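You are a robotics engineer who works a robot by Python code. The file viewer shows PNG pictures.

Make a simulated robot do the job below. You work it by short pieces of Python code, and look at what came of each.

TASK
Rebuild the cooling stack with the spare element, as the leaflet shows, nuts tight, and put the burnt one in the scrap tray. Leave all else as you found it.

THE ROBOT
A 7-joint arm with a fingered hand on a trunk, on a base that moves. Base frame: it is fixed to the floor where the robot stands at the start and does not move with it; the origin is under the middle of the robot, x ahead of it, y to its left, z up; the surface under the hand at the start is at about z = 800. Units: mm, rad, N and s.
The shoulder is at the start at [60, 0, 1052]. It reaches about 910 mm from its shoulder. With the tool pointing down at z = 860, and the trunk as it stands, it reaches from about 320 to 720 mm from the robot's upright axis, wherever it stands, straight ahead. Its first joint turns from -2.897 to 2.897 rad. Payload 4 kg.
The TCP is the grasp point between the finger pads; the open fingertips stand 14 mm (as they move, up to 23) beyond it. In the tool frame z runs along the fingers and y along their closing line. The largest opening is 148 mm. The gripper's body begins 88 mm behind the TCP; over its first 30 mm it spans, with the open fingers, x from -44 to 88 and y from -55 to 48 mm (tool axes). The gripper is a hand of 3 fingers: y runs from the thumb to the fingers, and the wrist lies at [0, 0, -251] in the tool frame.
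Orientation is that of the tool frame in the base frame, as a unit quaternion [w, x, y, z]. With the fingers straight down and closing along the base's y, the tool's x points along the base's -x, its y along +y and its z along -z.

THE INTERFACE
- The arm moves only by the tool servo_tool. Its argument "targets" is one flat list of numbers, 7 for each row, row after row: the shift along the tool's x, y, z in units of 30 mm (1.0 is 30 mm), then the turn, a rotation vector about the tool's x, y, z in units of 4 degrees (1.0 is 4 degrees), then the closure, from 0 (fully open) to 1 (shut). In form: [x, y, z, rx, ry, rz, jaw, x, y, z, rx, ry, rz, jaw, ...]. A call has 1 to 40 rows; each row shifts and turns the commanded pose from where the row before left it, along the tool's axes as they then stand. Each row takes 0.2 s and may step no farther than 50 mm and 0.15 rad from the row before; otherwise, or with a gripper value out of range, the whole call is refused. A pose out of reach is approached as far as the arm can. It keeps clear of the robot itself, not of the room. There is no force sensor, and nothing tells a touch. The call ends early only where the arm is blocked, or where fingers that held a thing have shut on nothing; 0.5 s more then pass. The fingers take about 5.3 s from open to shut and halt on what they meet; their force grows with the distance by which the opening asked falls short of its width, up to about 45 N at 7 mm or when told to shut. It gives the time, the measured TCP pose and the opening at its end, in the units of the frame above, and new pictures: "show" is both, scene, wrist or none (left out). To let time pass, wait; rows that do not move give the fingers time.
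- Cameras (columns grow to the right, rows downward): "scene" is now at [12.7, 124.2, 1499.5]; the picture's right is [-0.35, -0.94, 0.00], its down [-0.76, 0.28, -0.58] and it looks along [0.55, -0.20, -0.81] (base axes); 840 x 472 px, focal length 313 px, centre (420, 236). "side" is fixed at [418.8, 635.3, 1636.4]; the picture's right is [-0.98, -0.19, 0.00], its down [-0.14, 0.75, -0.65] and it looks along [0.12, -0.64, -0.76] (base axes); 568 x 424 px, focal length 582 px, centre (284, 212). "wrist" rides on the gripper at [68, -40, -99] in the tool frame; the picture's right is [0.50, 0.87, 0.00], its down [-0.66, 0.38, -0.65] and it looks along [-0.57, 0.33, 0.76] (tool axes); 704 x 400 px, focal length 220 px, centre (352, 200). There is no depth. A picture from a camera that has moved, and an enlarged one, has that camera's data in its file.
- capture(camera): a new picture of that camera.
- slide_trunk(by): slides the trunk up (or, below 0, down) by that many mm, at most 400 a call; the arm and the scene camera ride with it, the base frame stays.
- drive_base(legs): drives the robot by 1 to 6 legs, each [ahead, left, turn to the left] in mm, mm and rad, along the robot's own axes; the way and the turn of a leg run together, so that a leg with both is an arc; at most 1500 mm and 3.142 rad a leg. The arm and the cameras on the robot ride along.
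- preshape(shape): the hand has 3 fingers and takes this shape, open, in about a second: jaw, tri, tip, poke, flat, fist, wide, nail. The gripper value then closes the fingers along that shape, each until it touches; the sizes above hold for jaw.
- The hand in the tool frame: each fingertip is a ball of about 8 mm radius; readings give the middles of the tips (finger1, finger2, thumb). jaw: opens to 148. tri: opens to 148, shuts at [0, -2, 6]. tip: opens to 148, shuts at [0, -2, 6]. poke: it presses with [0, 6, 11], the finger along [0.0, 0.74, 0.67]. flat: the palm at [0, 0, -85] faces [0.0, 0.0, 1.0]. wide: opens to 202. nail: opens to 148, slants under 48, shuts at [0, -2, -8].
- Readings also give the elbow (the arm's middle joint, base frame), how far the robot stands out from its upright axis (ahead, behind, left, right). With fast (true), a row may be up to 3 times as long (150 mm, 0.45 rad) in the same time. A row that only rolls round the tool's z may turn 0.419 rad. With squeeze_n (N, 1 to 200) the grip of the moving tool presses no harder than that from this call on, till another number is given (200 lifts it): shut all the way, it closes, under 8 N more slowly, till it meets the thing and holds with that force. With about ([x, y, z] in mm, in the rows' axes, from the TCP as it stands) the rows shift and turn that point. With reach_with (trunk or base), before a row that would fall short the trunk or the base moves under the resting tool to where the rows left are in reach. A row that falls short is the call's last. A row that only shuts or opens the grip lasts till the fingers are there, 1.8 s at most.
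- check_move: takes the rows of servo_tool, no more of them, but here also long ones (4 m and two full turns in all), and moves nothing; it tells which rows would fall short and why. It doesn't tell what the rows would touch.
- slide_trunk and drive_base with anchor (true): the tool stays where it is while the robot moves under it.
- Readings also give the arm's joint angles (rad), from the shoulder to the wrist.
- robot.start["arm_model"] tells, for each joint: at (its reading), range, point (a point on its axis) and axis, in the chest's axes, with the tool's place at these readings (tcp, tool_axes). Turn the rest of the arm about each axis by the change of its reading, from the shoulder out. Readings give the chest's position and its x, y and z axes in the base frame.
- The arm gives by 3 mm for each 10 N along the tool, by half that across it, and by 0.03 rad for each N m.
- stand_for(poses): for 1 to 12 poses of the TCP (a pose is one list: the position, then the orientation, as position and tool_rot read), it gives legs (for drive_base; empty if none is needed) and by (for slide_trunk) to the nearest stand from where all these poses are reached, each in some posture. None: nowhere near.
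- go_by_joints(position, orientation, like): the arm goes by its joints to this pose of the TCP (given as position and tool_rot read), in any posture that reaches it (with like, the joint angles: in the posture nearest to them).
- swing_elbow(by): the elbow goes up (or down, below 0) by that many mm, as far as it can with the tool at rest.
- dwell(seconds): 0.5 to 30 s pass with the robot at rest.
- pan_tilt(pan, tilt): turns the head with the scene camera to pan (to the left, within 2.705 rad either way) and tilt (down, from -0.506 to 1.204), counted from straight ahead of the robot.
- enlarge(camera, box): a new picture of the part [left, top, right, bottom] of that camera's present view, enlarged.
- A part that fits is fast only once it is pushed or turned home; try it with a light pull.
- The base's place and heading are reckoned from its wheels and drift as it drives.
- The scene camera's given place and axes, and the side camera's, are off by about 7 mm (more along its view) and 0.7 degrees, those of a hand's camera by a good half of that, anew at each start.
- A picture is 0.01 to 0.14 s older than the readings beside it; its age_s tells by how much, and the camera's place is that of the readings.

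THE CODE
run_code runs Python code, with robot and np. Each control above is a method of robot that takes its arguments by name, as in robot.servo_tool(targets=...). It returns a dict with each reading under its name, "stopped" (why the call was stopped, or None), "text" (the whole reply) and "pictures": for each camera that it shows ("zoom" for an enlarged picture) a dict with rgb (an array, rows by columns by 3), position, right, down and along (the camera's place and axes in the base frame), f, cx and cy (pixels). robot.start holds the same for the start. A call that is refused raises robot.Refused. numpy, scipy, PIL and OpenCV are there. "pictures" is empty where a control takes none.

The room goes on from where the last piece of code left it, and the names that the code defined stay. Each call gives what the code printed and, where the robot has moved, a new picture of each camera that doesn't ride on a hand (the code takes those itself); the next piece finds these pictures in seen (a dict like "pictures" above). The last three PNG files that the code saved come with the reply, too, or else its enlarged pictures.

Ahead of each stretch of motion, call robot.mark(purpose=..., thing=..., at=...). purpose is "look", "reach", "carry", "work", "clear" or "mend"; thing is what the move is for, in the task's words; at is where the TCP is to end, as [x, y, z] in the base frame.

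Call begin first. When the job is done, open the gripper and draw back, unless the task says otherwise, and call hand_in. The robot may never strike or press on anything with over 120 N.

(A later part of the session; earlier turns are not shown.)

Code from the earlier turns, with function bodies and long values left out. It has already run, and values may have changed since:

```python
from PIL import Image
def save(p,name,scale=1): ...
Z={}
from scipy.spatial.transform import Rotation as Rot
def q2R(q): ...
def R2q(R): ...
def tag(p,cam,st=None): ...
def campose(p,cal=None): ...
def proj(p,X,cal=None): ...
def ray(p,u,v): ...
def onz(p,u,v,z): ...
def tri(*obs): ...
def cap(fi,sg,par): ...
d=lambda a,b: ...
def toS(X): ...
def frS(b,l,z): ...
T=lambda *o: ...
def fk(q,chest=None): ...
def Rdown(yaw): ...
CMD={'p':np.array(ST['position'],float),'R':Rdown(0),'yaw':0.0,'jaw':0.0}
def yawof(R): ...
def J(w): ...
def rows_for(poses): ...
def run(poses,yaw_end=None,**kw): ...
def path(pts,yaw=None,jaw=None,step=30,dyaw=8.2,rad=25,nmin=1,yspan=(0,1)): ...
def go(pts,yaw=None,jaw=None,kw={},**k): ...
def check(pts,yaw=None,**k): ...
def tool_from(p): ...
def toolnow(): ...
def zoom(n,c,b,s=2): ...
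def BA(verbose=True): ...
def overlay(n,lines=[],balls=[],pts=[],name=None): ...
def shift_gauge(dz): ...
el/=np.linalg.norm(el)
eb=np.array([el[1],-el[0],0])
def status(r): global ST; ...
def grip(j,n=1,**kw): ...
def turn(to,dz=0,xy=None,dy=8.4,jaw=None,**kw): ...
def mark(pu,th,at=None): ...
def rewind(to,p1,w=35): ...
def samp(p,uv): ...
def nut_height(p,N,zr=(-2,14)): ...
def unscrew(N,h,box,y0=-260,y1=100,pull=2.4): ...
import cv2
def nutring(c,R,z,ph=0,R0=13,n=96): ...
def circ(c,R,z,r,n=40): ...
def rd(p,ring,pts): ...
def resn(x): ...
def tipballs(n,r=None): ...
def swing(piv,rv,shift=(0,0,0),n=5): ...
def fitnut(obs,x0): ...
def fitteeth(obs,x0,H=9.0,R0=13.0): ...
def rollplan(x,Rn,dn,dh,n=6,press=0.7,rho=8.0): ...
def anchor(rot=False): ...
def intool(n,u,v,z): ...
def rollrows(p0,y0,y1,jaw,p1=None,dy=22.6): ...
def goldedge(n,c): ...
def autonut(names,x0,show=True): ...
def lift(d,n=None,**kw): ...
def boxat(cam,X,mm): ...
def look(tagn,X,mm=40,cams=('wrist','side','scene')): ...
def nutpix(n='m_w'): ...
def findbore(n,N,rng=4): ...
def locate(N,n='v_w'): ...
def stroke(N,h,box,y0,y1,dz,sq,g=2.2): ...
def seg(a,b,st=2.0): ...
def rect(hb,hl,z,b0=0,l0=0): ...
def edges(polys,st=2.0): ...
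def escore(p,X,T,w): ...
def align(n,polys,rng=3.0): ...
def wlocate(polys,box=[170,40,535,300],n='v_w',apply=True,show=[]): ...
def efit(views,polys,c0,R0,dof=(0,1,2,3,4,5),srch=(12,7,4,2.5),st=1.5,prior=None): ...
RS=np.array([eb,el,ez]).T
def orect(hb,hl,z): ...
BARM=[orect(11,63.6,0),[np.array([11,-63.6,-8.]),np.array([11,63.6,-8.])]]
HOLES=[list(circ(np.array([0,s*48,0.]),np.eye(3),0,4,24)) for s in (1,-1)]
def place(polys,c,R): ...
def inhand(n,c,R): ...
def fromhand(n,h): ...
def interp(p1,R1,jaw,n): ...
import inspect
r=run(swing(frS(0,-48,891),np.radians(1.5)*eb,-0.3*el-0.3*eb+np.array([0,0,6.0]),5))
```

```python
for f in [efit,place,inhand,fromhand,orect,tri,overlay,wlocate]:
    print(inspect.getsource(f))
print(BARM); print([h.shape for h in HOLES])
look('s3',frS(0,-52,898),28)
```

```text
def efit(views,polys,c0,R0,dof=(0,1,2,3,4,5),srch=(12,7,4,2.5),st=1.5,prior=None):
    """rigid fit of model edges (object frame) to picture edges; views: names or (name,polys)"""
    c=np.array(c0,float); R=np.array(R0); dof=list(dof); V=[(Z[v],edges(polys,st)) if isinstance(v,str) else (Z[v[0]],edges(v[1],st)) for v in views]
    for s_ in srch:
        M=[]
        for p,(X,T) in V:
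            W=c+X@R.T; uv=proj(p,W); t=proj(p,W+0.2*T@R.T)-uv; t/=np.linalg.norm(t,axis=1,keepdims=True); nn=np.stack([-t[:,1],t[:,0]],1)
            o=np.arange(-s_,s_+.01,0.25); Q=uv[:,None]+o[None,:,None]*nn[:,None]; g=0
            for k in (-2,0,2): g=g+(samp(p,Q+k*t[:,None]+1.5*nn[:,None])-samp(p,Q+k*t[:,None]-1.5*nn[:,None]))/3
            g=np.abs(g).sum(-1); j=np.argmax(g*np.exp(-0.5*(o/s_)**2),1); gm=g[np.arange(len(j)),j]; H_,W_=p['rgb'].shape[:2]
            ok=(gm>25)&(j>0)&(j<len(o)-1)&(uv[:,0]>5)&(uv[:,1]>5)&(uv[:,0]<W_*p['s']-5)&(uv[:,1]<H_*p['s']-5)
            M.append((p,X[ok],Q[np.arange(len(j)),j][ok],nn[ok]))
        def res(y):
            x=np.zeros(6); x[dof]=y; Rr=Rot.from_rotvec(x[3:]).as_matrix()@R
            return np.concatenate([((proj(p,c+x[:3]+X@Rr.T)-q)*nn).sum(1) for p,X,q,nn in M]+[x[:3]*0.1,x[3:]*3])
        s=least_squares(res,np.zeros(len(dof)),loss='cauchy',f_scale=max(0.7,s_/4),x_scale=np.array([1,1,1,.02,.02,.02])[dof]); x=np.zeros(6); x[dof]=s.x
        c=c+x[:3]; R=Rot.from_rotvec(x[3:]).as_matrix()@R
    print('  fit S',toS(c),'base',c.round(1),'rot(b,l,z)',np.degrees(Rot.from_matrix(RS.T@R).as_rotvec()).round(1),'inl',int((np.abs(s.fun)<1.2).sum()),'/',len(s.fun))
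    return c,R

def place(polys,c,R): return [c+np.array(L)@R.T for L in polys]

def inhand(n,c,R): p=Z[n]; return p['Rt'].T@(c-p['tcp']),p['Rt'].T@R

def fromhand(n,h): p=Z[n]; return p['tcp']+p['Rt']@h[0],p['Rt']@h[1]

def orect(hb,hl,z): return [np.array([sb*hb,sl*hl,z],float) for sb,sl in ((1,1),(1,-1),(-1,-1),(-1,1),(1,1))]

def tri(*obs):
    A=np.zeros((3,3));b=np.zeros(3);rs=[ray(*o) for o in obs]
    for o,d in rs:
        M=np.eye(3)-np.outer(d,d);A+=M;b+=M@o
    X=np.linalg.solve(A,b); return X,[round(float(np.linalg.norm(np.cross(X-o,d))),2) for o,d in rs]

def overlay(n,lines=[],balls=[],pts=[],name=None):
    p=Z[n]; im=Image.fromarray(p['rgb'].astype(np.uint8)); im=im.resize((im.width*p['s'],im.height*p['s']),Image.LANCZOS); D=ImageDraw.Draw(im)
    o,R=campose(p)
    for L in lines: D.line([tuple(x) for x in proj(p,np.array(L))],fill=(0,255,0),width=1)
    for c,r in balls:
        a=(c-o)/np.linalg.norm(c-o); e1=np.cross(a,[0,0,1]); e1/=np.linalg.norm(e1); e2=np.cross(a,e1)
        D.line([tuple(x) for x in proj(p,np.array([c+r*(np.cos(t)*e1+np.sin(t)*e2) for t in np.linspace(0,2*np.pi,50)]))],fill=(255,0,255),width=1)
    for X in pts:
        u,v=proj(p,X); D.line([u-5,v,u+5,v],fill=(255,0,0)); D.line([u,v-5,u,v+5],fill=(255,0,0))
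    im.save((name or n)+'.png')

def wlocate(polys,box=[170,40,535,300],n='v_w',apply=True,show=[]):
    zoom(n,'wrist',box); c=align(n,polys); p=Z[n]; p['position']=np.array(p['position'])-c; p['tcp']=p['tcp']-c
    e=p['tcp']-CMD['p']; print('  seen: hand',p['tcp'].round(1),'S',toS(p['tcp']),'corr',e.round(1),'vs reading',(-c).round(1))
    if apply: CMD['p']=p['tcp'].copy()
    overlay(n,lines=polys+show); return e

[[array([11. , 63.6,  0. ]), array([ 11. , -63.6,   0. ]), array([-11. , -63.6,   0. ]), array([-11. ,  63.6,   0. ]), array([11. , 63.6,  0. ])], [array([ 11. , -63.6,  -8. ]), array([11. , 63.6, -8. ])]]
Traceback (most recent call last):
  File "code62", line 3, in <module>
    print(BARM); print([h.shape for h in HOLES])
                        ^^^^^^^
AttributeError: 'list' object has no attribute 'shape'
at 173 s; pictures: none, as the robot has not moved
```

```python
TOP=[BARM[0]]
for tg,z,rx in (('s0',891,-2),('s1',894.5,-2),('s2',899.5,-3)):
    c0=frS(0,0.5,z); R0=RS@Rot.from_rotvec([np.radians(rx),0,0]).as_matrix()
    c,R=efit([tg+'_si',tg+'_sc'],TOP+HOLES,c0,R0)
    h=inhand(tg+'_w',c,R); print(tg,'in hand',h[0].round(1),np.degrees(Rot.from_matrix(np.diag([-1.,1,-1])@h[1]).as_rotvec()).round(1), 'end',(h[0]+h[1]@[0,-63.6,0]).round(1), 'fing',(h[0]+h[1]@[0,-37,0]).round(1))
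look('s3',frS(0,-52,898),28)
```

```text
fit S [  0.5   1.2 892.2] base [513.7  75.8 892.2] rot(b,l,z) [-2.1  1.3 -0.1] inl 426 / 505
s0 in hand [-1.3 47.7  3.1] [-2.   1.6 -0.5] end [ -0.8 -15.8   0.8] fing [-1.  10.8  1.8]
  fit S [  0.1   1.3 897.1] base [513.3  76.  897.1] rot(b,l,z) [-1.2  1.1  0.7] inl 425 / 502
s1 in hand [-0.1 46.5  3.9] [-3.3  1.5  0.5] end [ -0.7 -17.    0.3] fing [-0.5  9.5  1.8]
  fit S [ -0.3   1.4 901.7] base [512.9  76.2 901.7] rot(b,l,z) [-2.9  0.9 -0.1] inl 464 / 529
s2 in hand [-0.7 48.   7.8] [-6.2  1.1 -0.3] end [ -0.4 -15.2   0.9] fing [-0.6 11.2  3.8]
at 173 s; pictures: s3_w.png, s3_si.png, s3_sc.png
```

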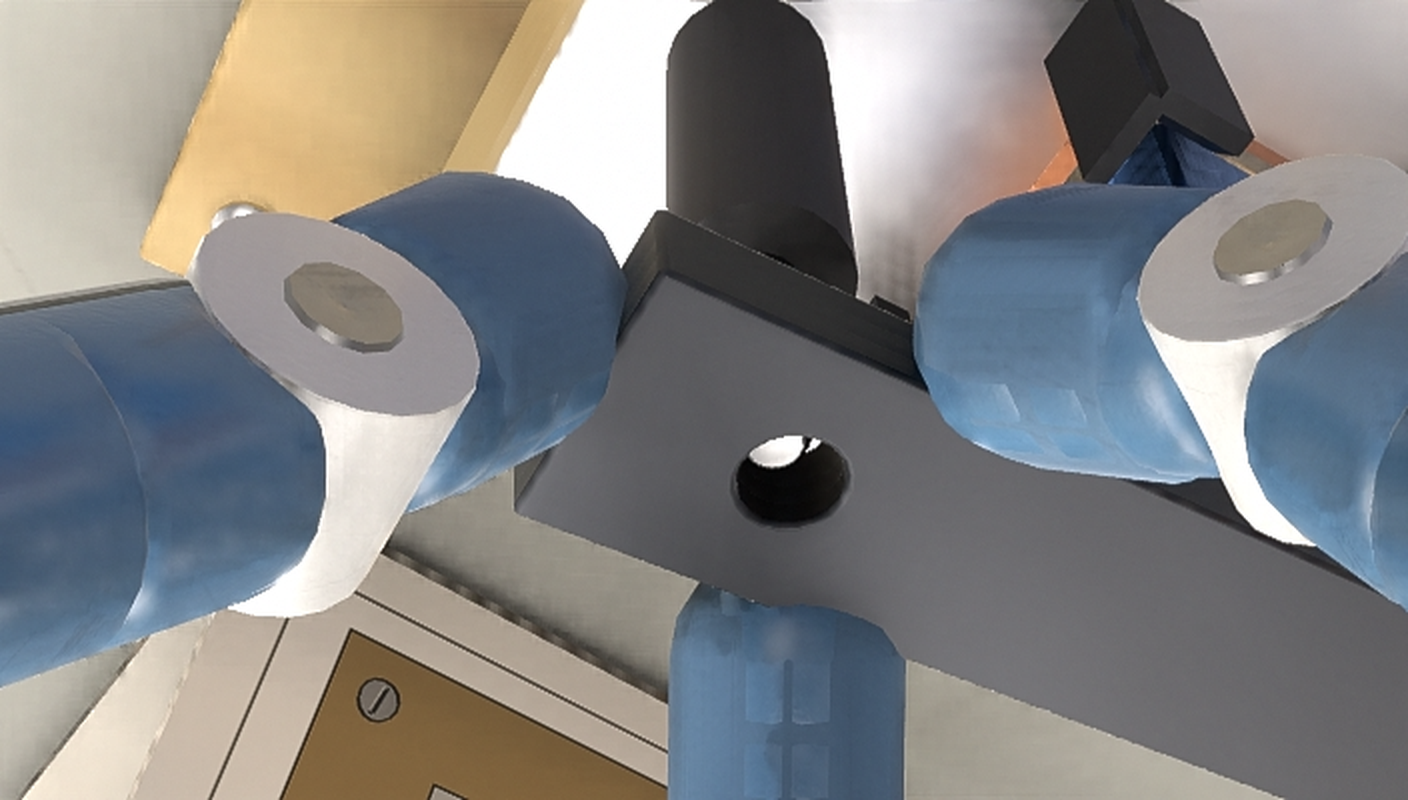

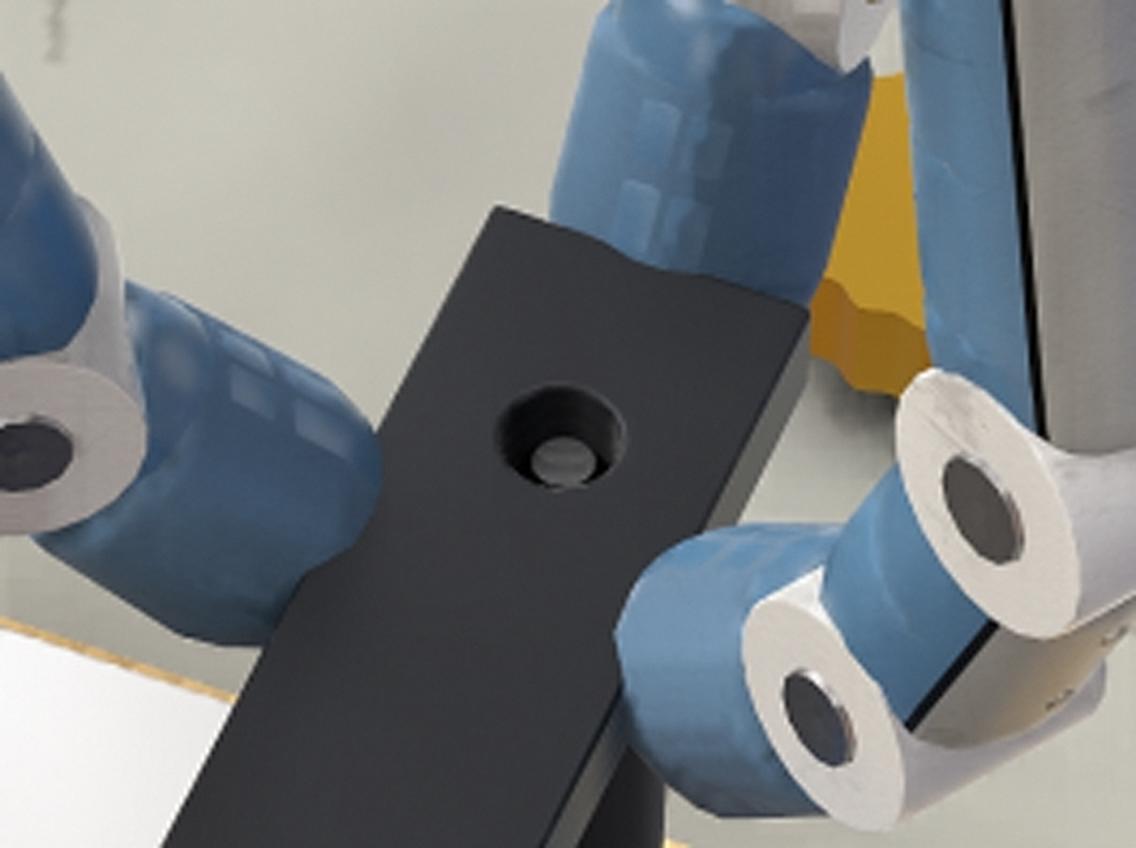

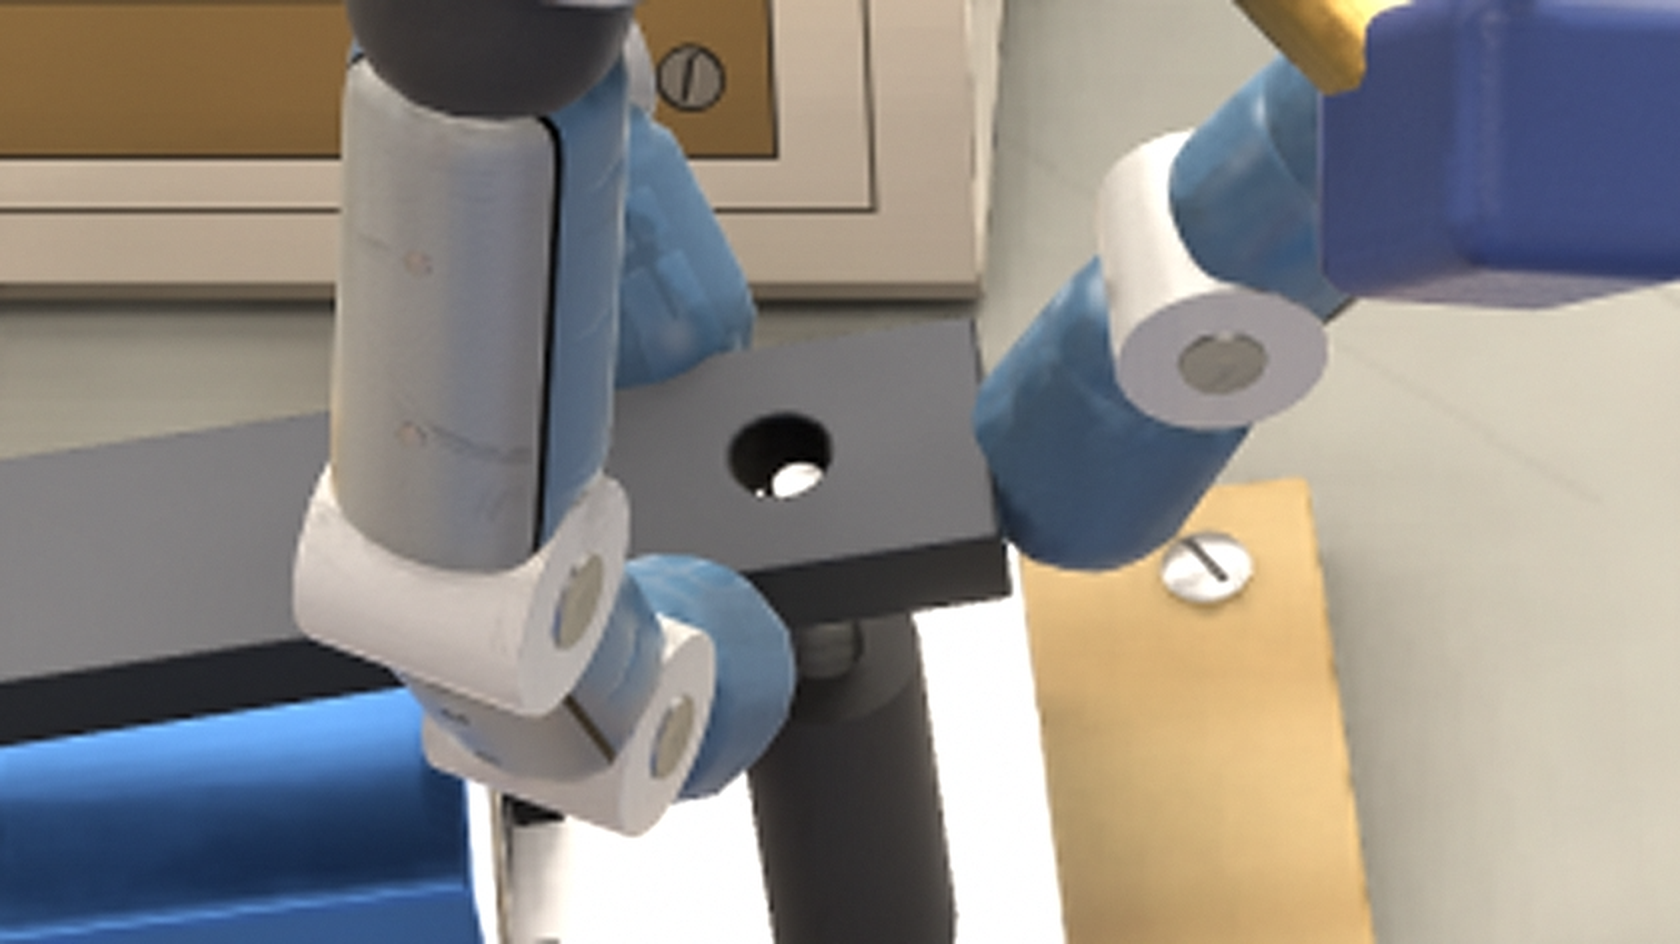

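```python
WBX=[270,120,470,234]
zoom('c0','wrist',WBX); zoom('c0_sc','scene',boxat('scene',frS(0,0,890),90)); zoom('c0_si','side',boxat('side',frS(0,0,890),90))
r=robot.dwell(seconds=1.0); status(r)
zoom('c1','wrist',WBX); zoom('c1_sc','scene',boxat('scene',frS(0,0,890),90)); zoom('c1_si','side',boxat('side',frS(0,0,890),90))
for tg in ('c0','c1'):
    c,R=efit([tg+'_si',tg+'_sc'],TOP+HOLES,frS(0,1,901.5),RS@Rot.from_rotvec([np.radians(-3),0,0]).as_matrix())
# common wrist view of the earlier pictures
def warpto(n,m):
    p,q=Z[n],Z[m]; a=q['f']/p['f']
    M=np.array([[a,0,q['cx']-a*p['cx']],[0,a,q['cy']-a*p['cy']]])
    return cv2.warpAffine(p['rgb'].astype(np.uint8),M,(q['rgb'].shape[1],q['rgb'].shape[0]),flags=cv2.INTER_CUBIC)
import cv2
ims=[warpto(n,'c1') for n in ('s0_w','s1_w','s2_w','c1')]
big=np.vstack([np.hstack(ims[:2]),np.hstack(ims[2:])])
for k in range(0,big.shape[0],40): big[k,::3]=(0,255,0)
for k in range(0,big.shape[1],44): big[::3,k]=(0,255,0)
Image.fromarray(big).save('cmp.png')
```

```text
t 173.7 pos [501.9  27.6 904.6] err [-1.  -1.6 -0.5] roterr [-0.31 -0.07  0.03] w 27.6 tip r [18.4 19.3 21.1] z [5.6 6.  5.4] q7 -1.021 stop None
  fit S [ -0.3   1.4 901.7] base [512.9  76.2 901.7] rot(b,l,z) [-2.9  0.9 -0.1] inl 465 / 530
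  fit S [ -0.1   1.3 901.3] base [513.1  76.  901.3] rot(b,l,z) [-2.5  0.9 -0. ] inl 453 / 530
at 174 s; pictures: scene, side, c1_sc.png, c1_si.png, cmp.png
```

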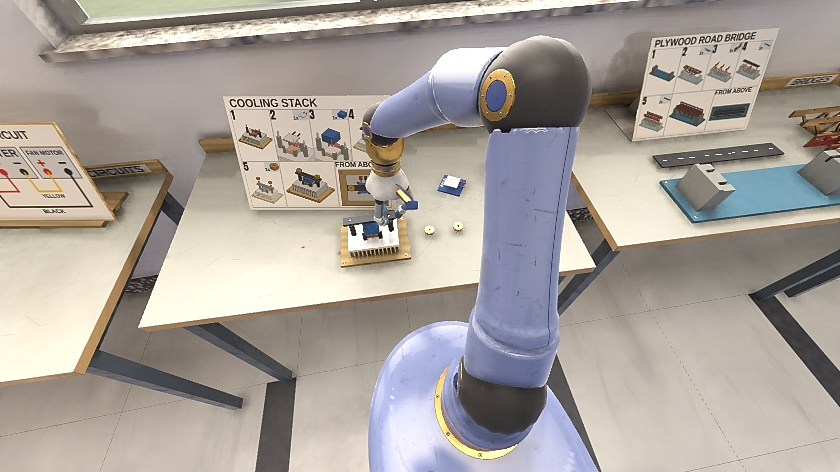

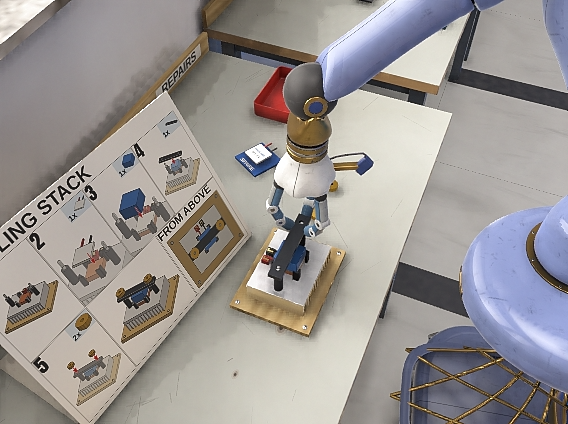

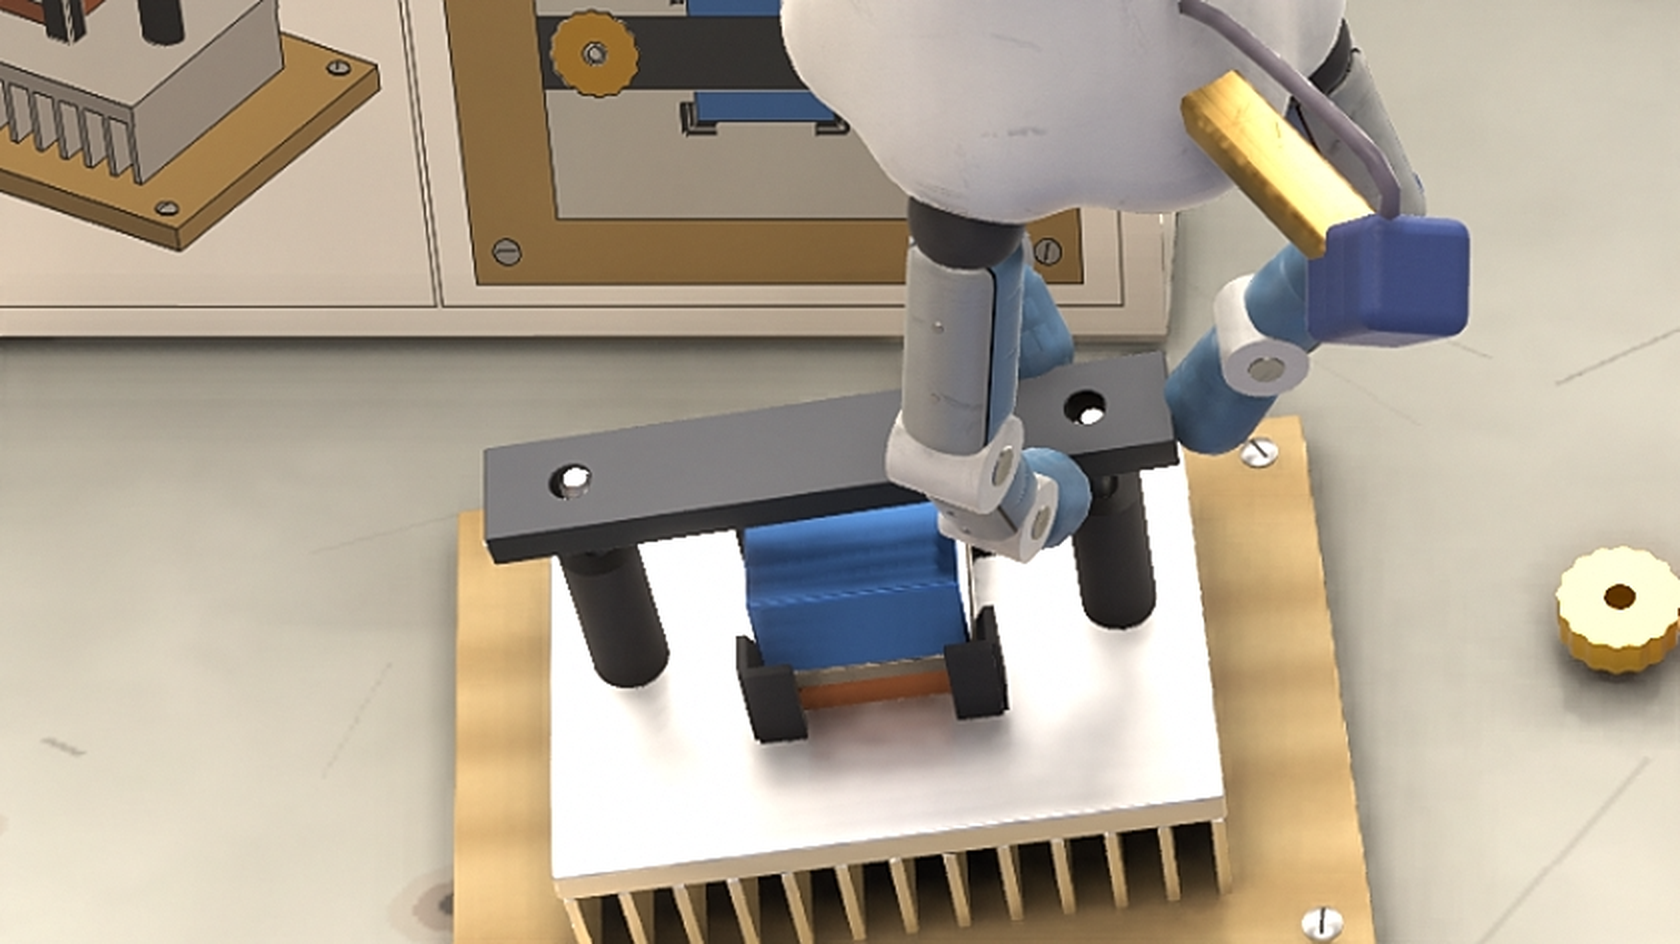

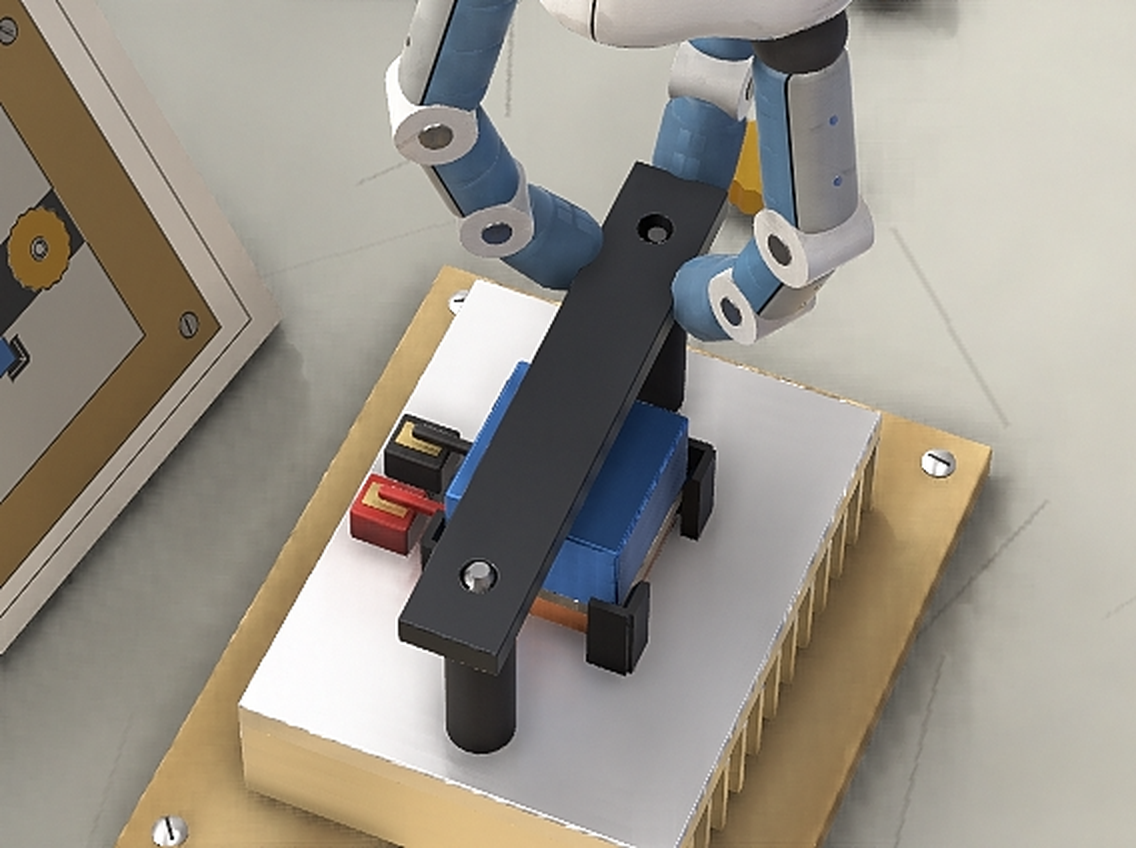

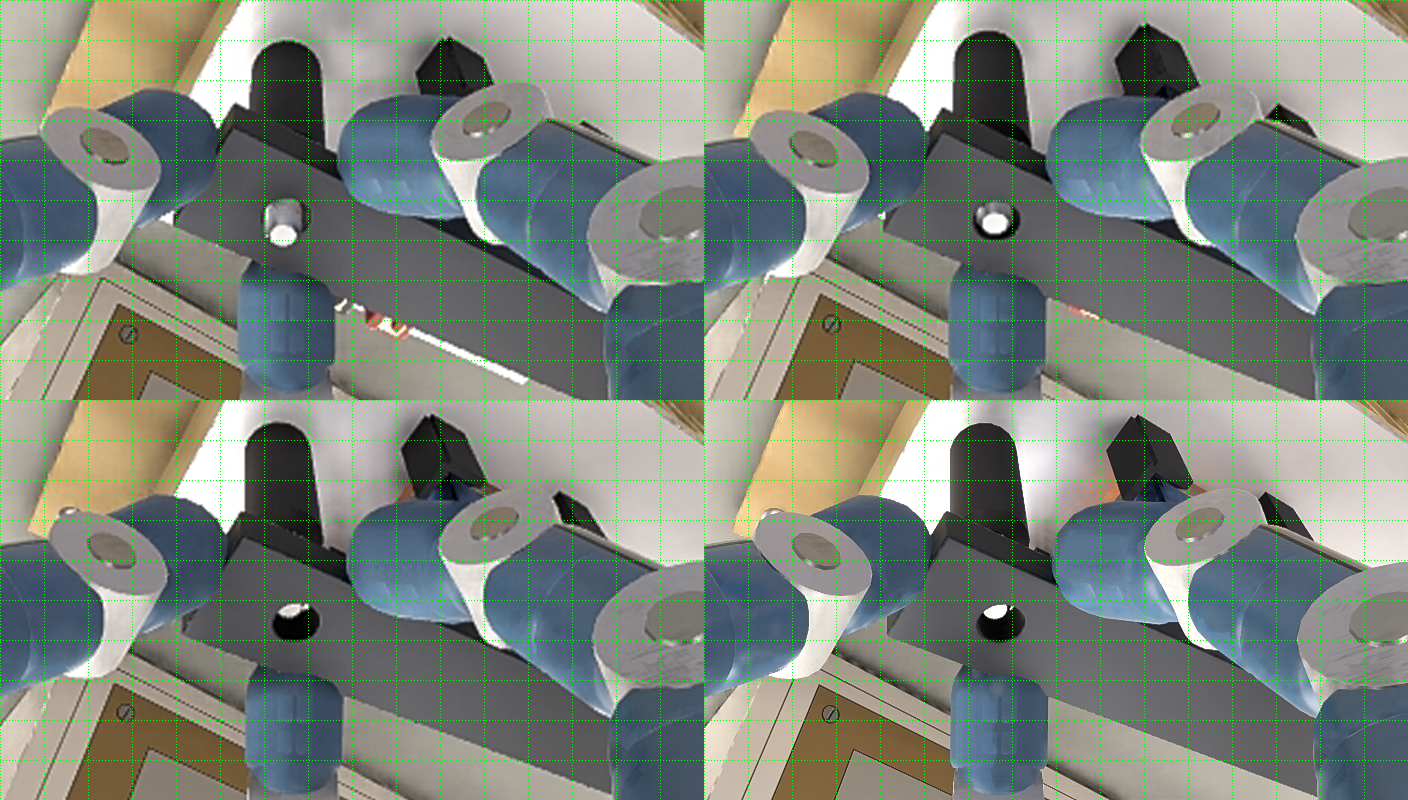

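```python
mark('carry','clamp bar',CMD['p']-1.2*el+[0,0,1.5])
lift(-1.2*el+np.array([0,0,1.5]),3)
BP=[c,R]
def barfit(tg,c0=None,R0=None,X=None,mm=90):
    c0=BP[0] if c0 is None else c0; R0=BP[1] if R0 is None else R0; X=frS(0,0,890) if X is None else X
    zoom(tg+'_w','wrist',WBX); zoom(tg+'_si','side',boxat('side',X,mm)); zoom(tg+'_sc','scene',boxat('scene',X,mm))
    c,R=efit([tg+'_si',tg+'_sc'],TOP+HOLES,c0,R0); BP[:]=[c,R]
    hp=CMD['R'].T@(c-CMD['p']); hR=CMD['R'].T@R
    print('  in cmd hand',hp.round(1),np.degrees(Rot.from_matrix(np.diag([-1.,1,-1])@hR).as_rotvec()).round(1),'end',(hp+hR@[0,-63.6,0]).round(1),'fing',(hp+hR@[0,-37,0]).round(1))
    return c,R
barfit('c2',c+[0,0,1.5])
```

```text
t 174.4 pos [502.   28.9 908.6] err [-0.6  0.8  2. ] roterr [-0.26 -0.22  0.05] w 27.6 tip r [18.4 19.1 21.7] z [5.6 6.  3.5] q7 -1.026 stop None
  fit S [  0.1   1.3 902.7] base [513.3  76.  902.7] rot(b,l,z) [-3.3  0.9  0.1] inl 486 / 539
  in cmd hand [ 0.  48.8  7. ] [-6.8  0.9  0.1] end [ -0.1 -14.4  -0.5] fing [-0.  12.1  2.6]
at 174 s; pictures: scene, side, c2_w.png, c2_si.png, c2_sc.png
```

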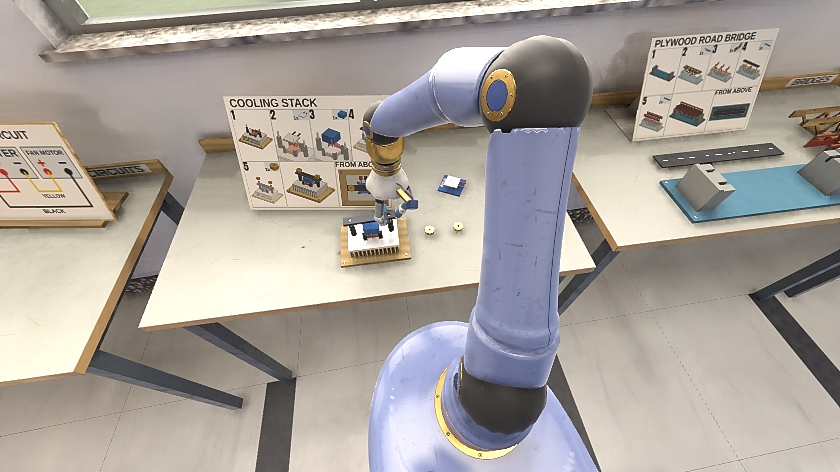

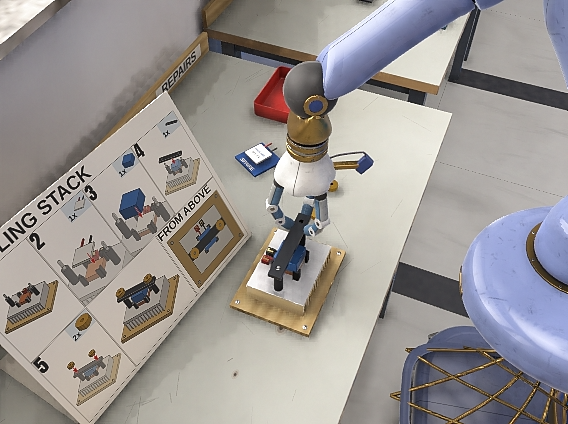

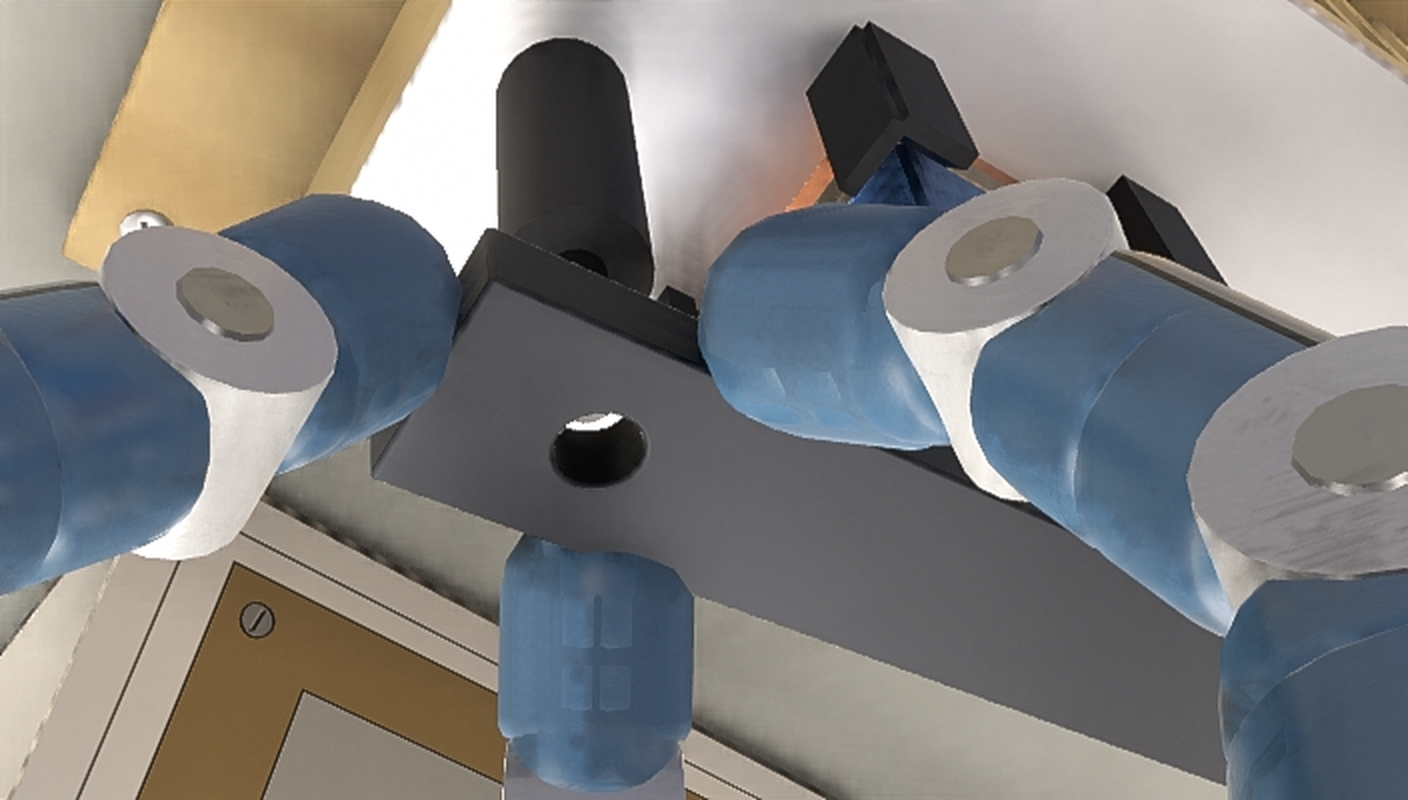

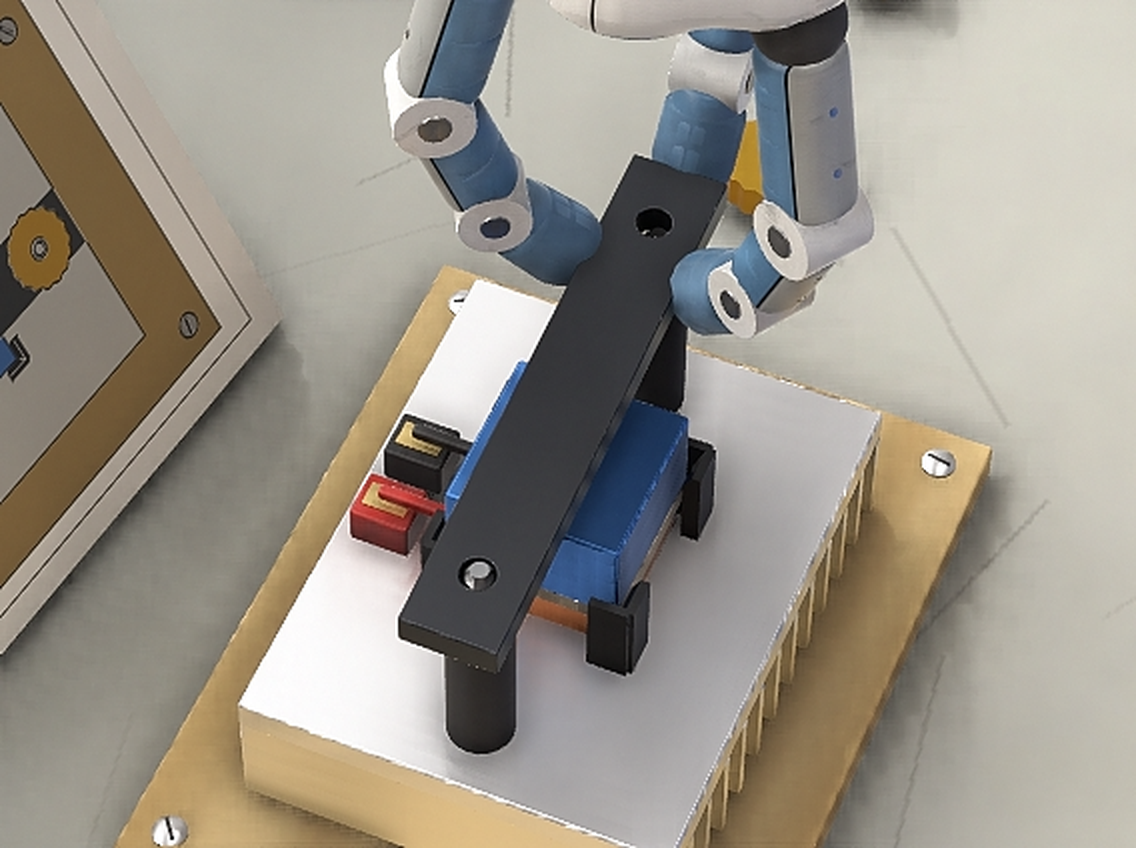

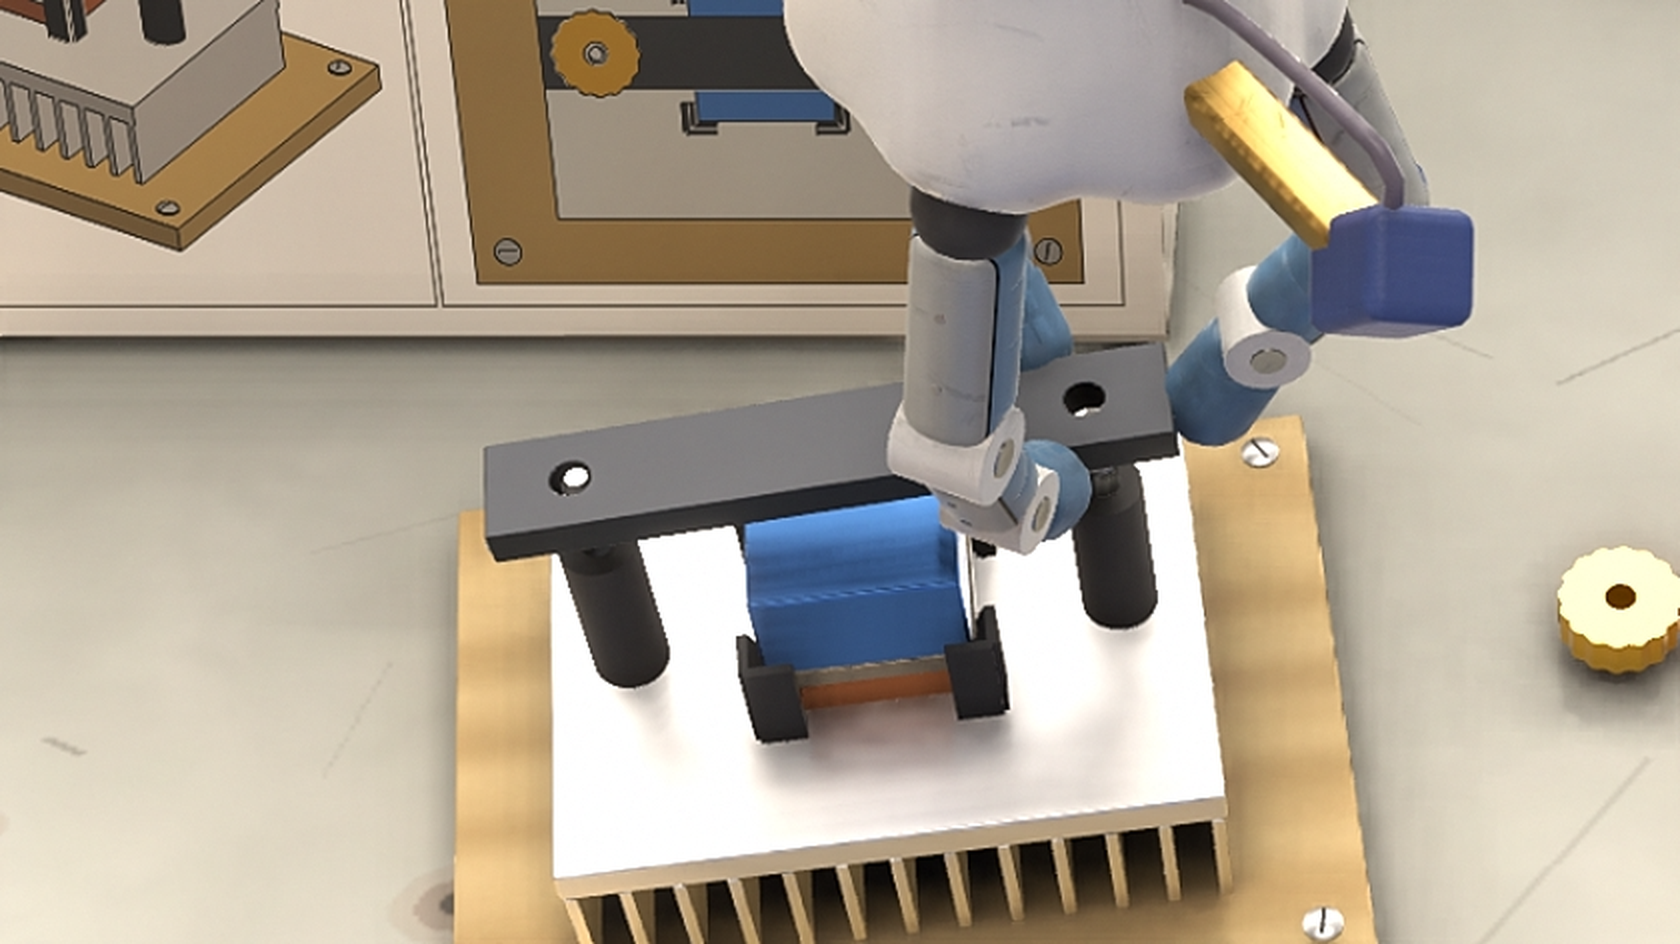

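```python
mark('carry','clamp bar',CMD['p']-1.5*el)
lift(-1.5*el+np.array([0,0,0.2]),3)
barfit('c3')
```

```text
t 175.2 pos [501.6  27.6 907.7] err [-0.6  0.9  0.9] roterr [-0.15 -0.3   0.1 ] w 27.8 tip r [19.8 19.1 19.6] z [6.2 6.  4.5] q7 -1.03 stop None
  fit S [  0.4   0.8 904. ] base [513.5  75.4 904. ] rot(b,l,z) [-1.5  1.  -0.1] inl 457 / 541
  in cmd hand [-0.3 49.8  5.9] [-5.   0.9 -0.1] end [ -0.2 -13.5   0.4] fing [-0.2 13.   2.7]
at 175 s; pictures: scene, side, c3_w.png, c3_si.png, c3_sc.png
```

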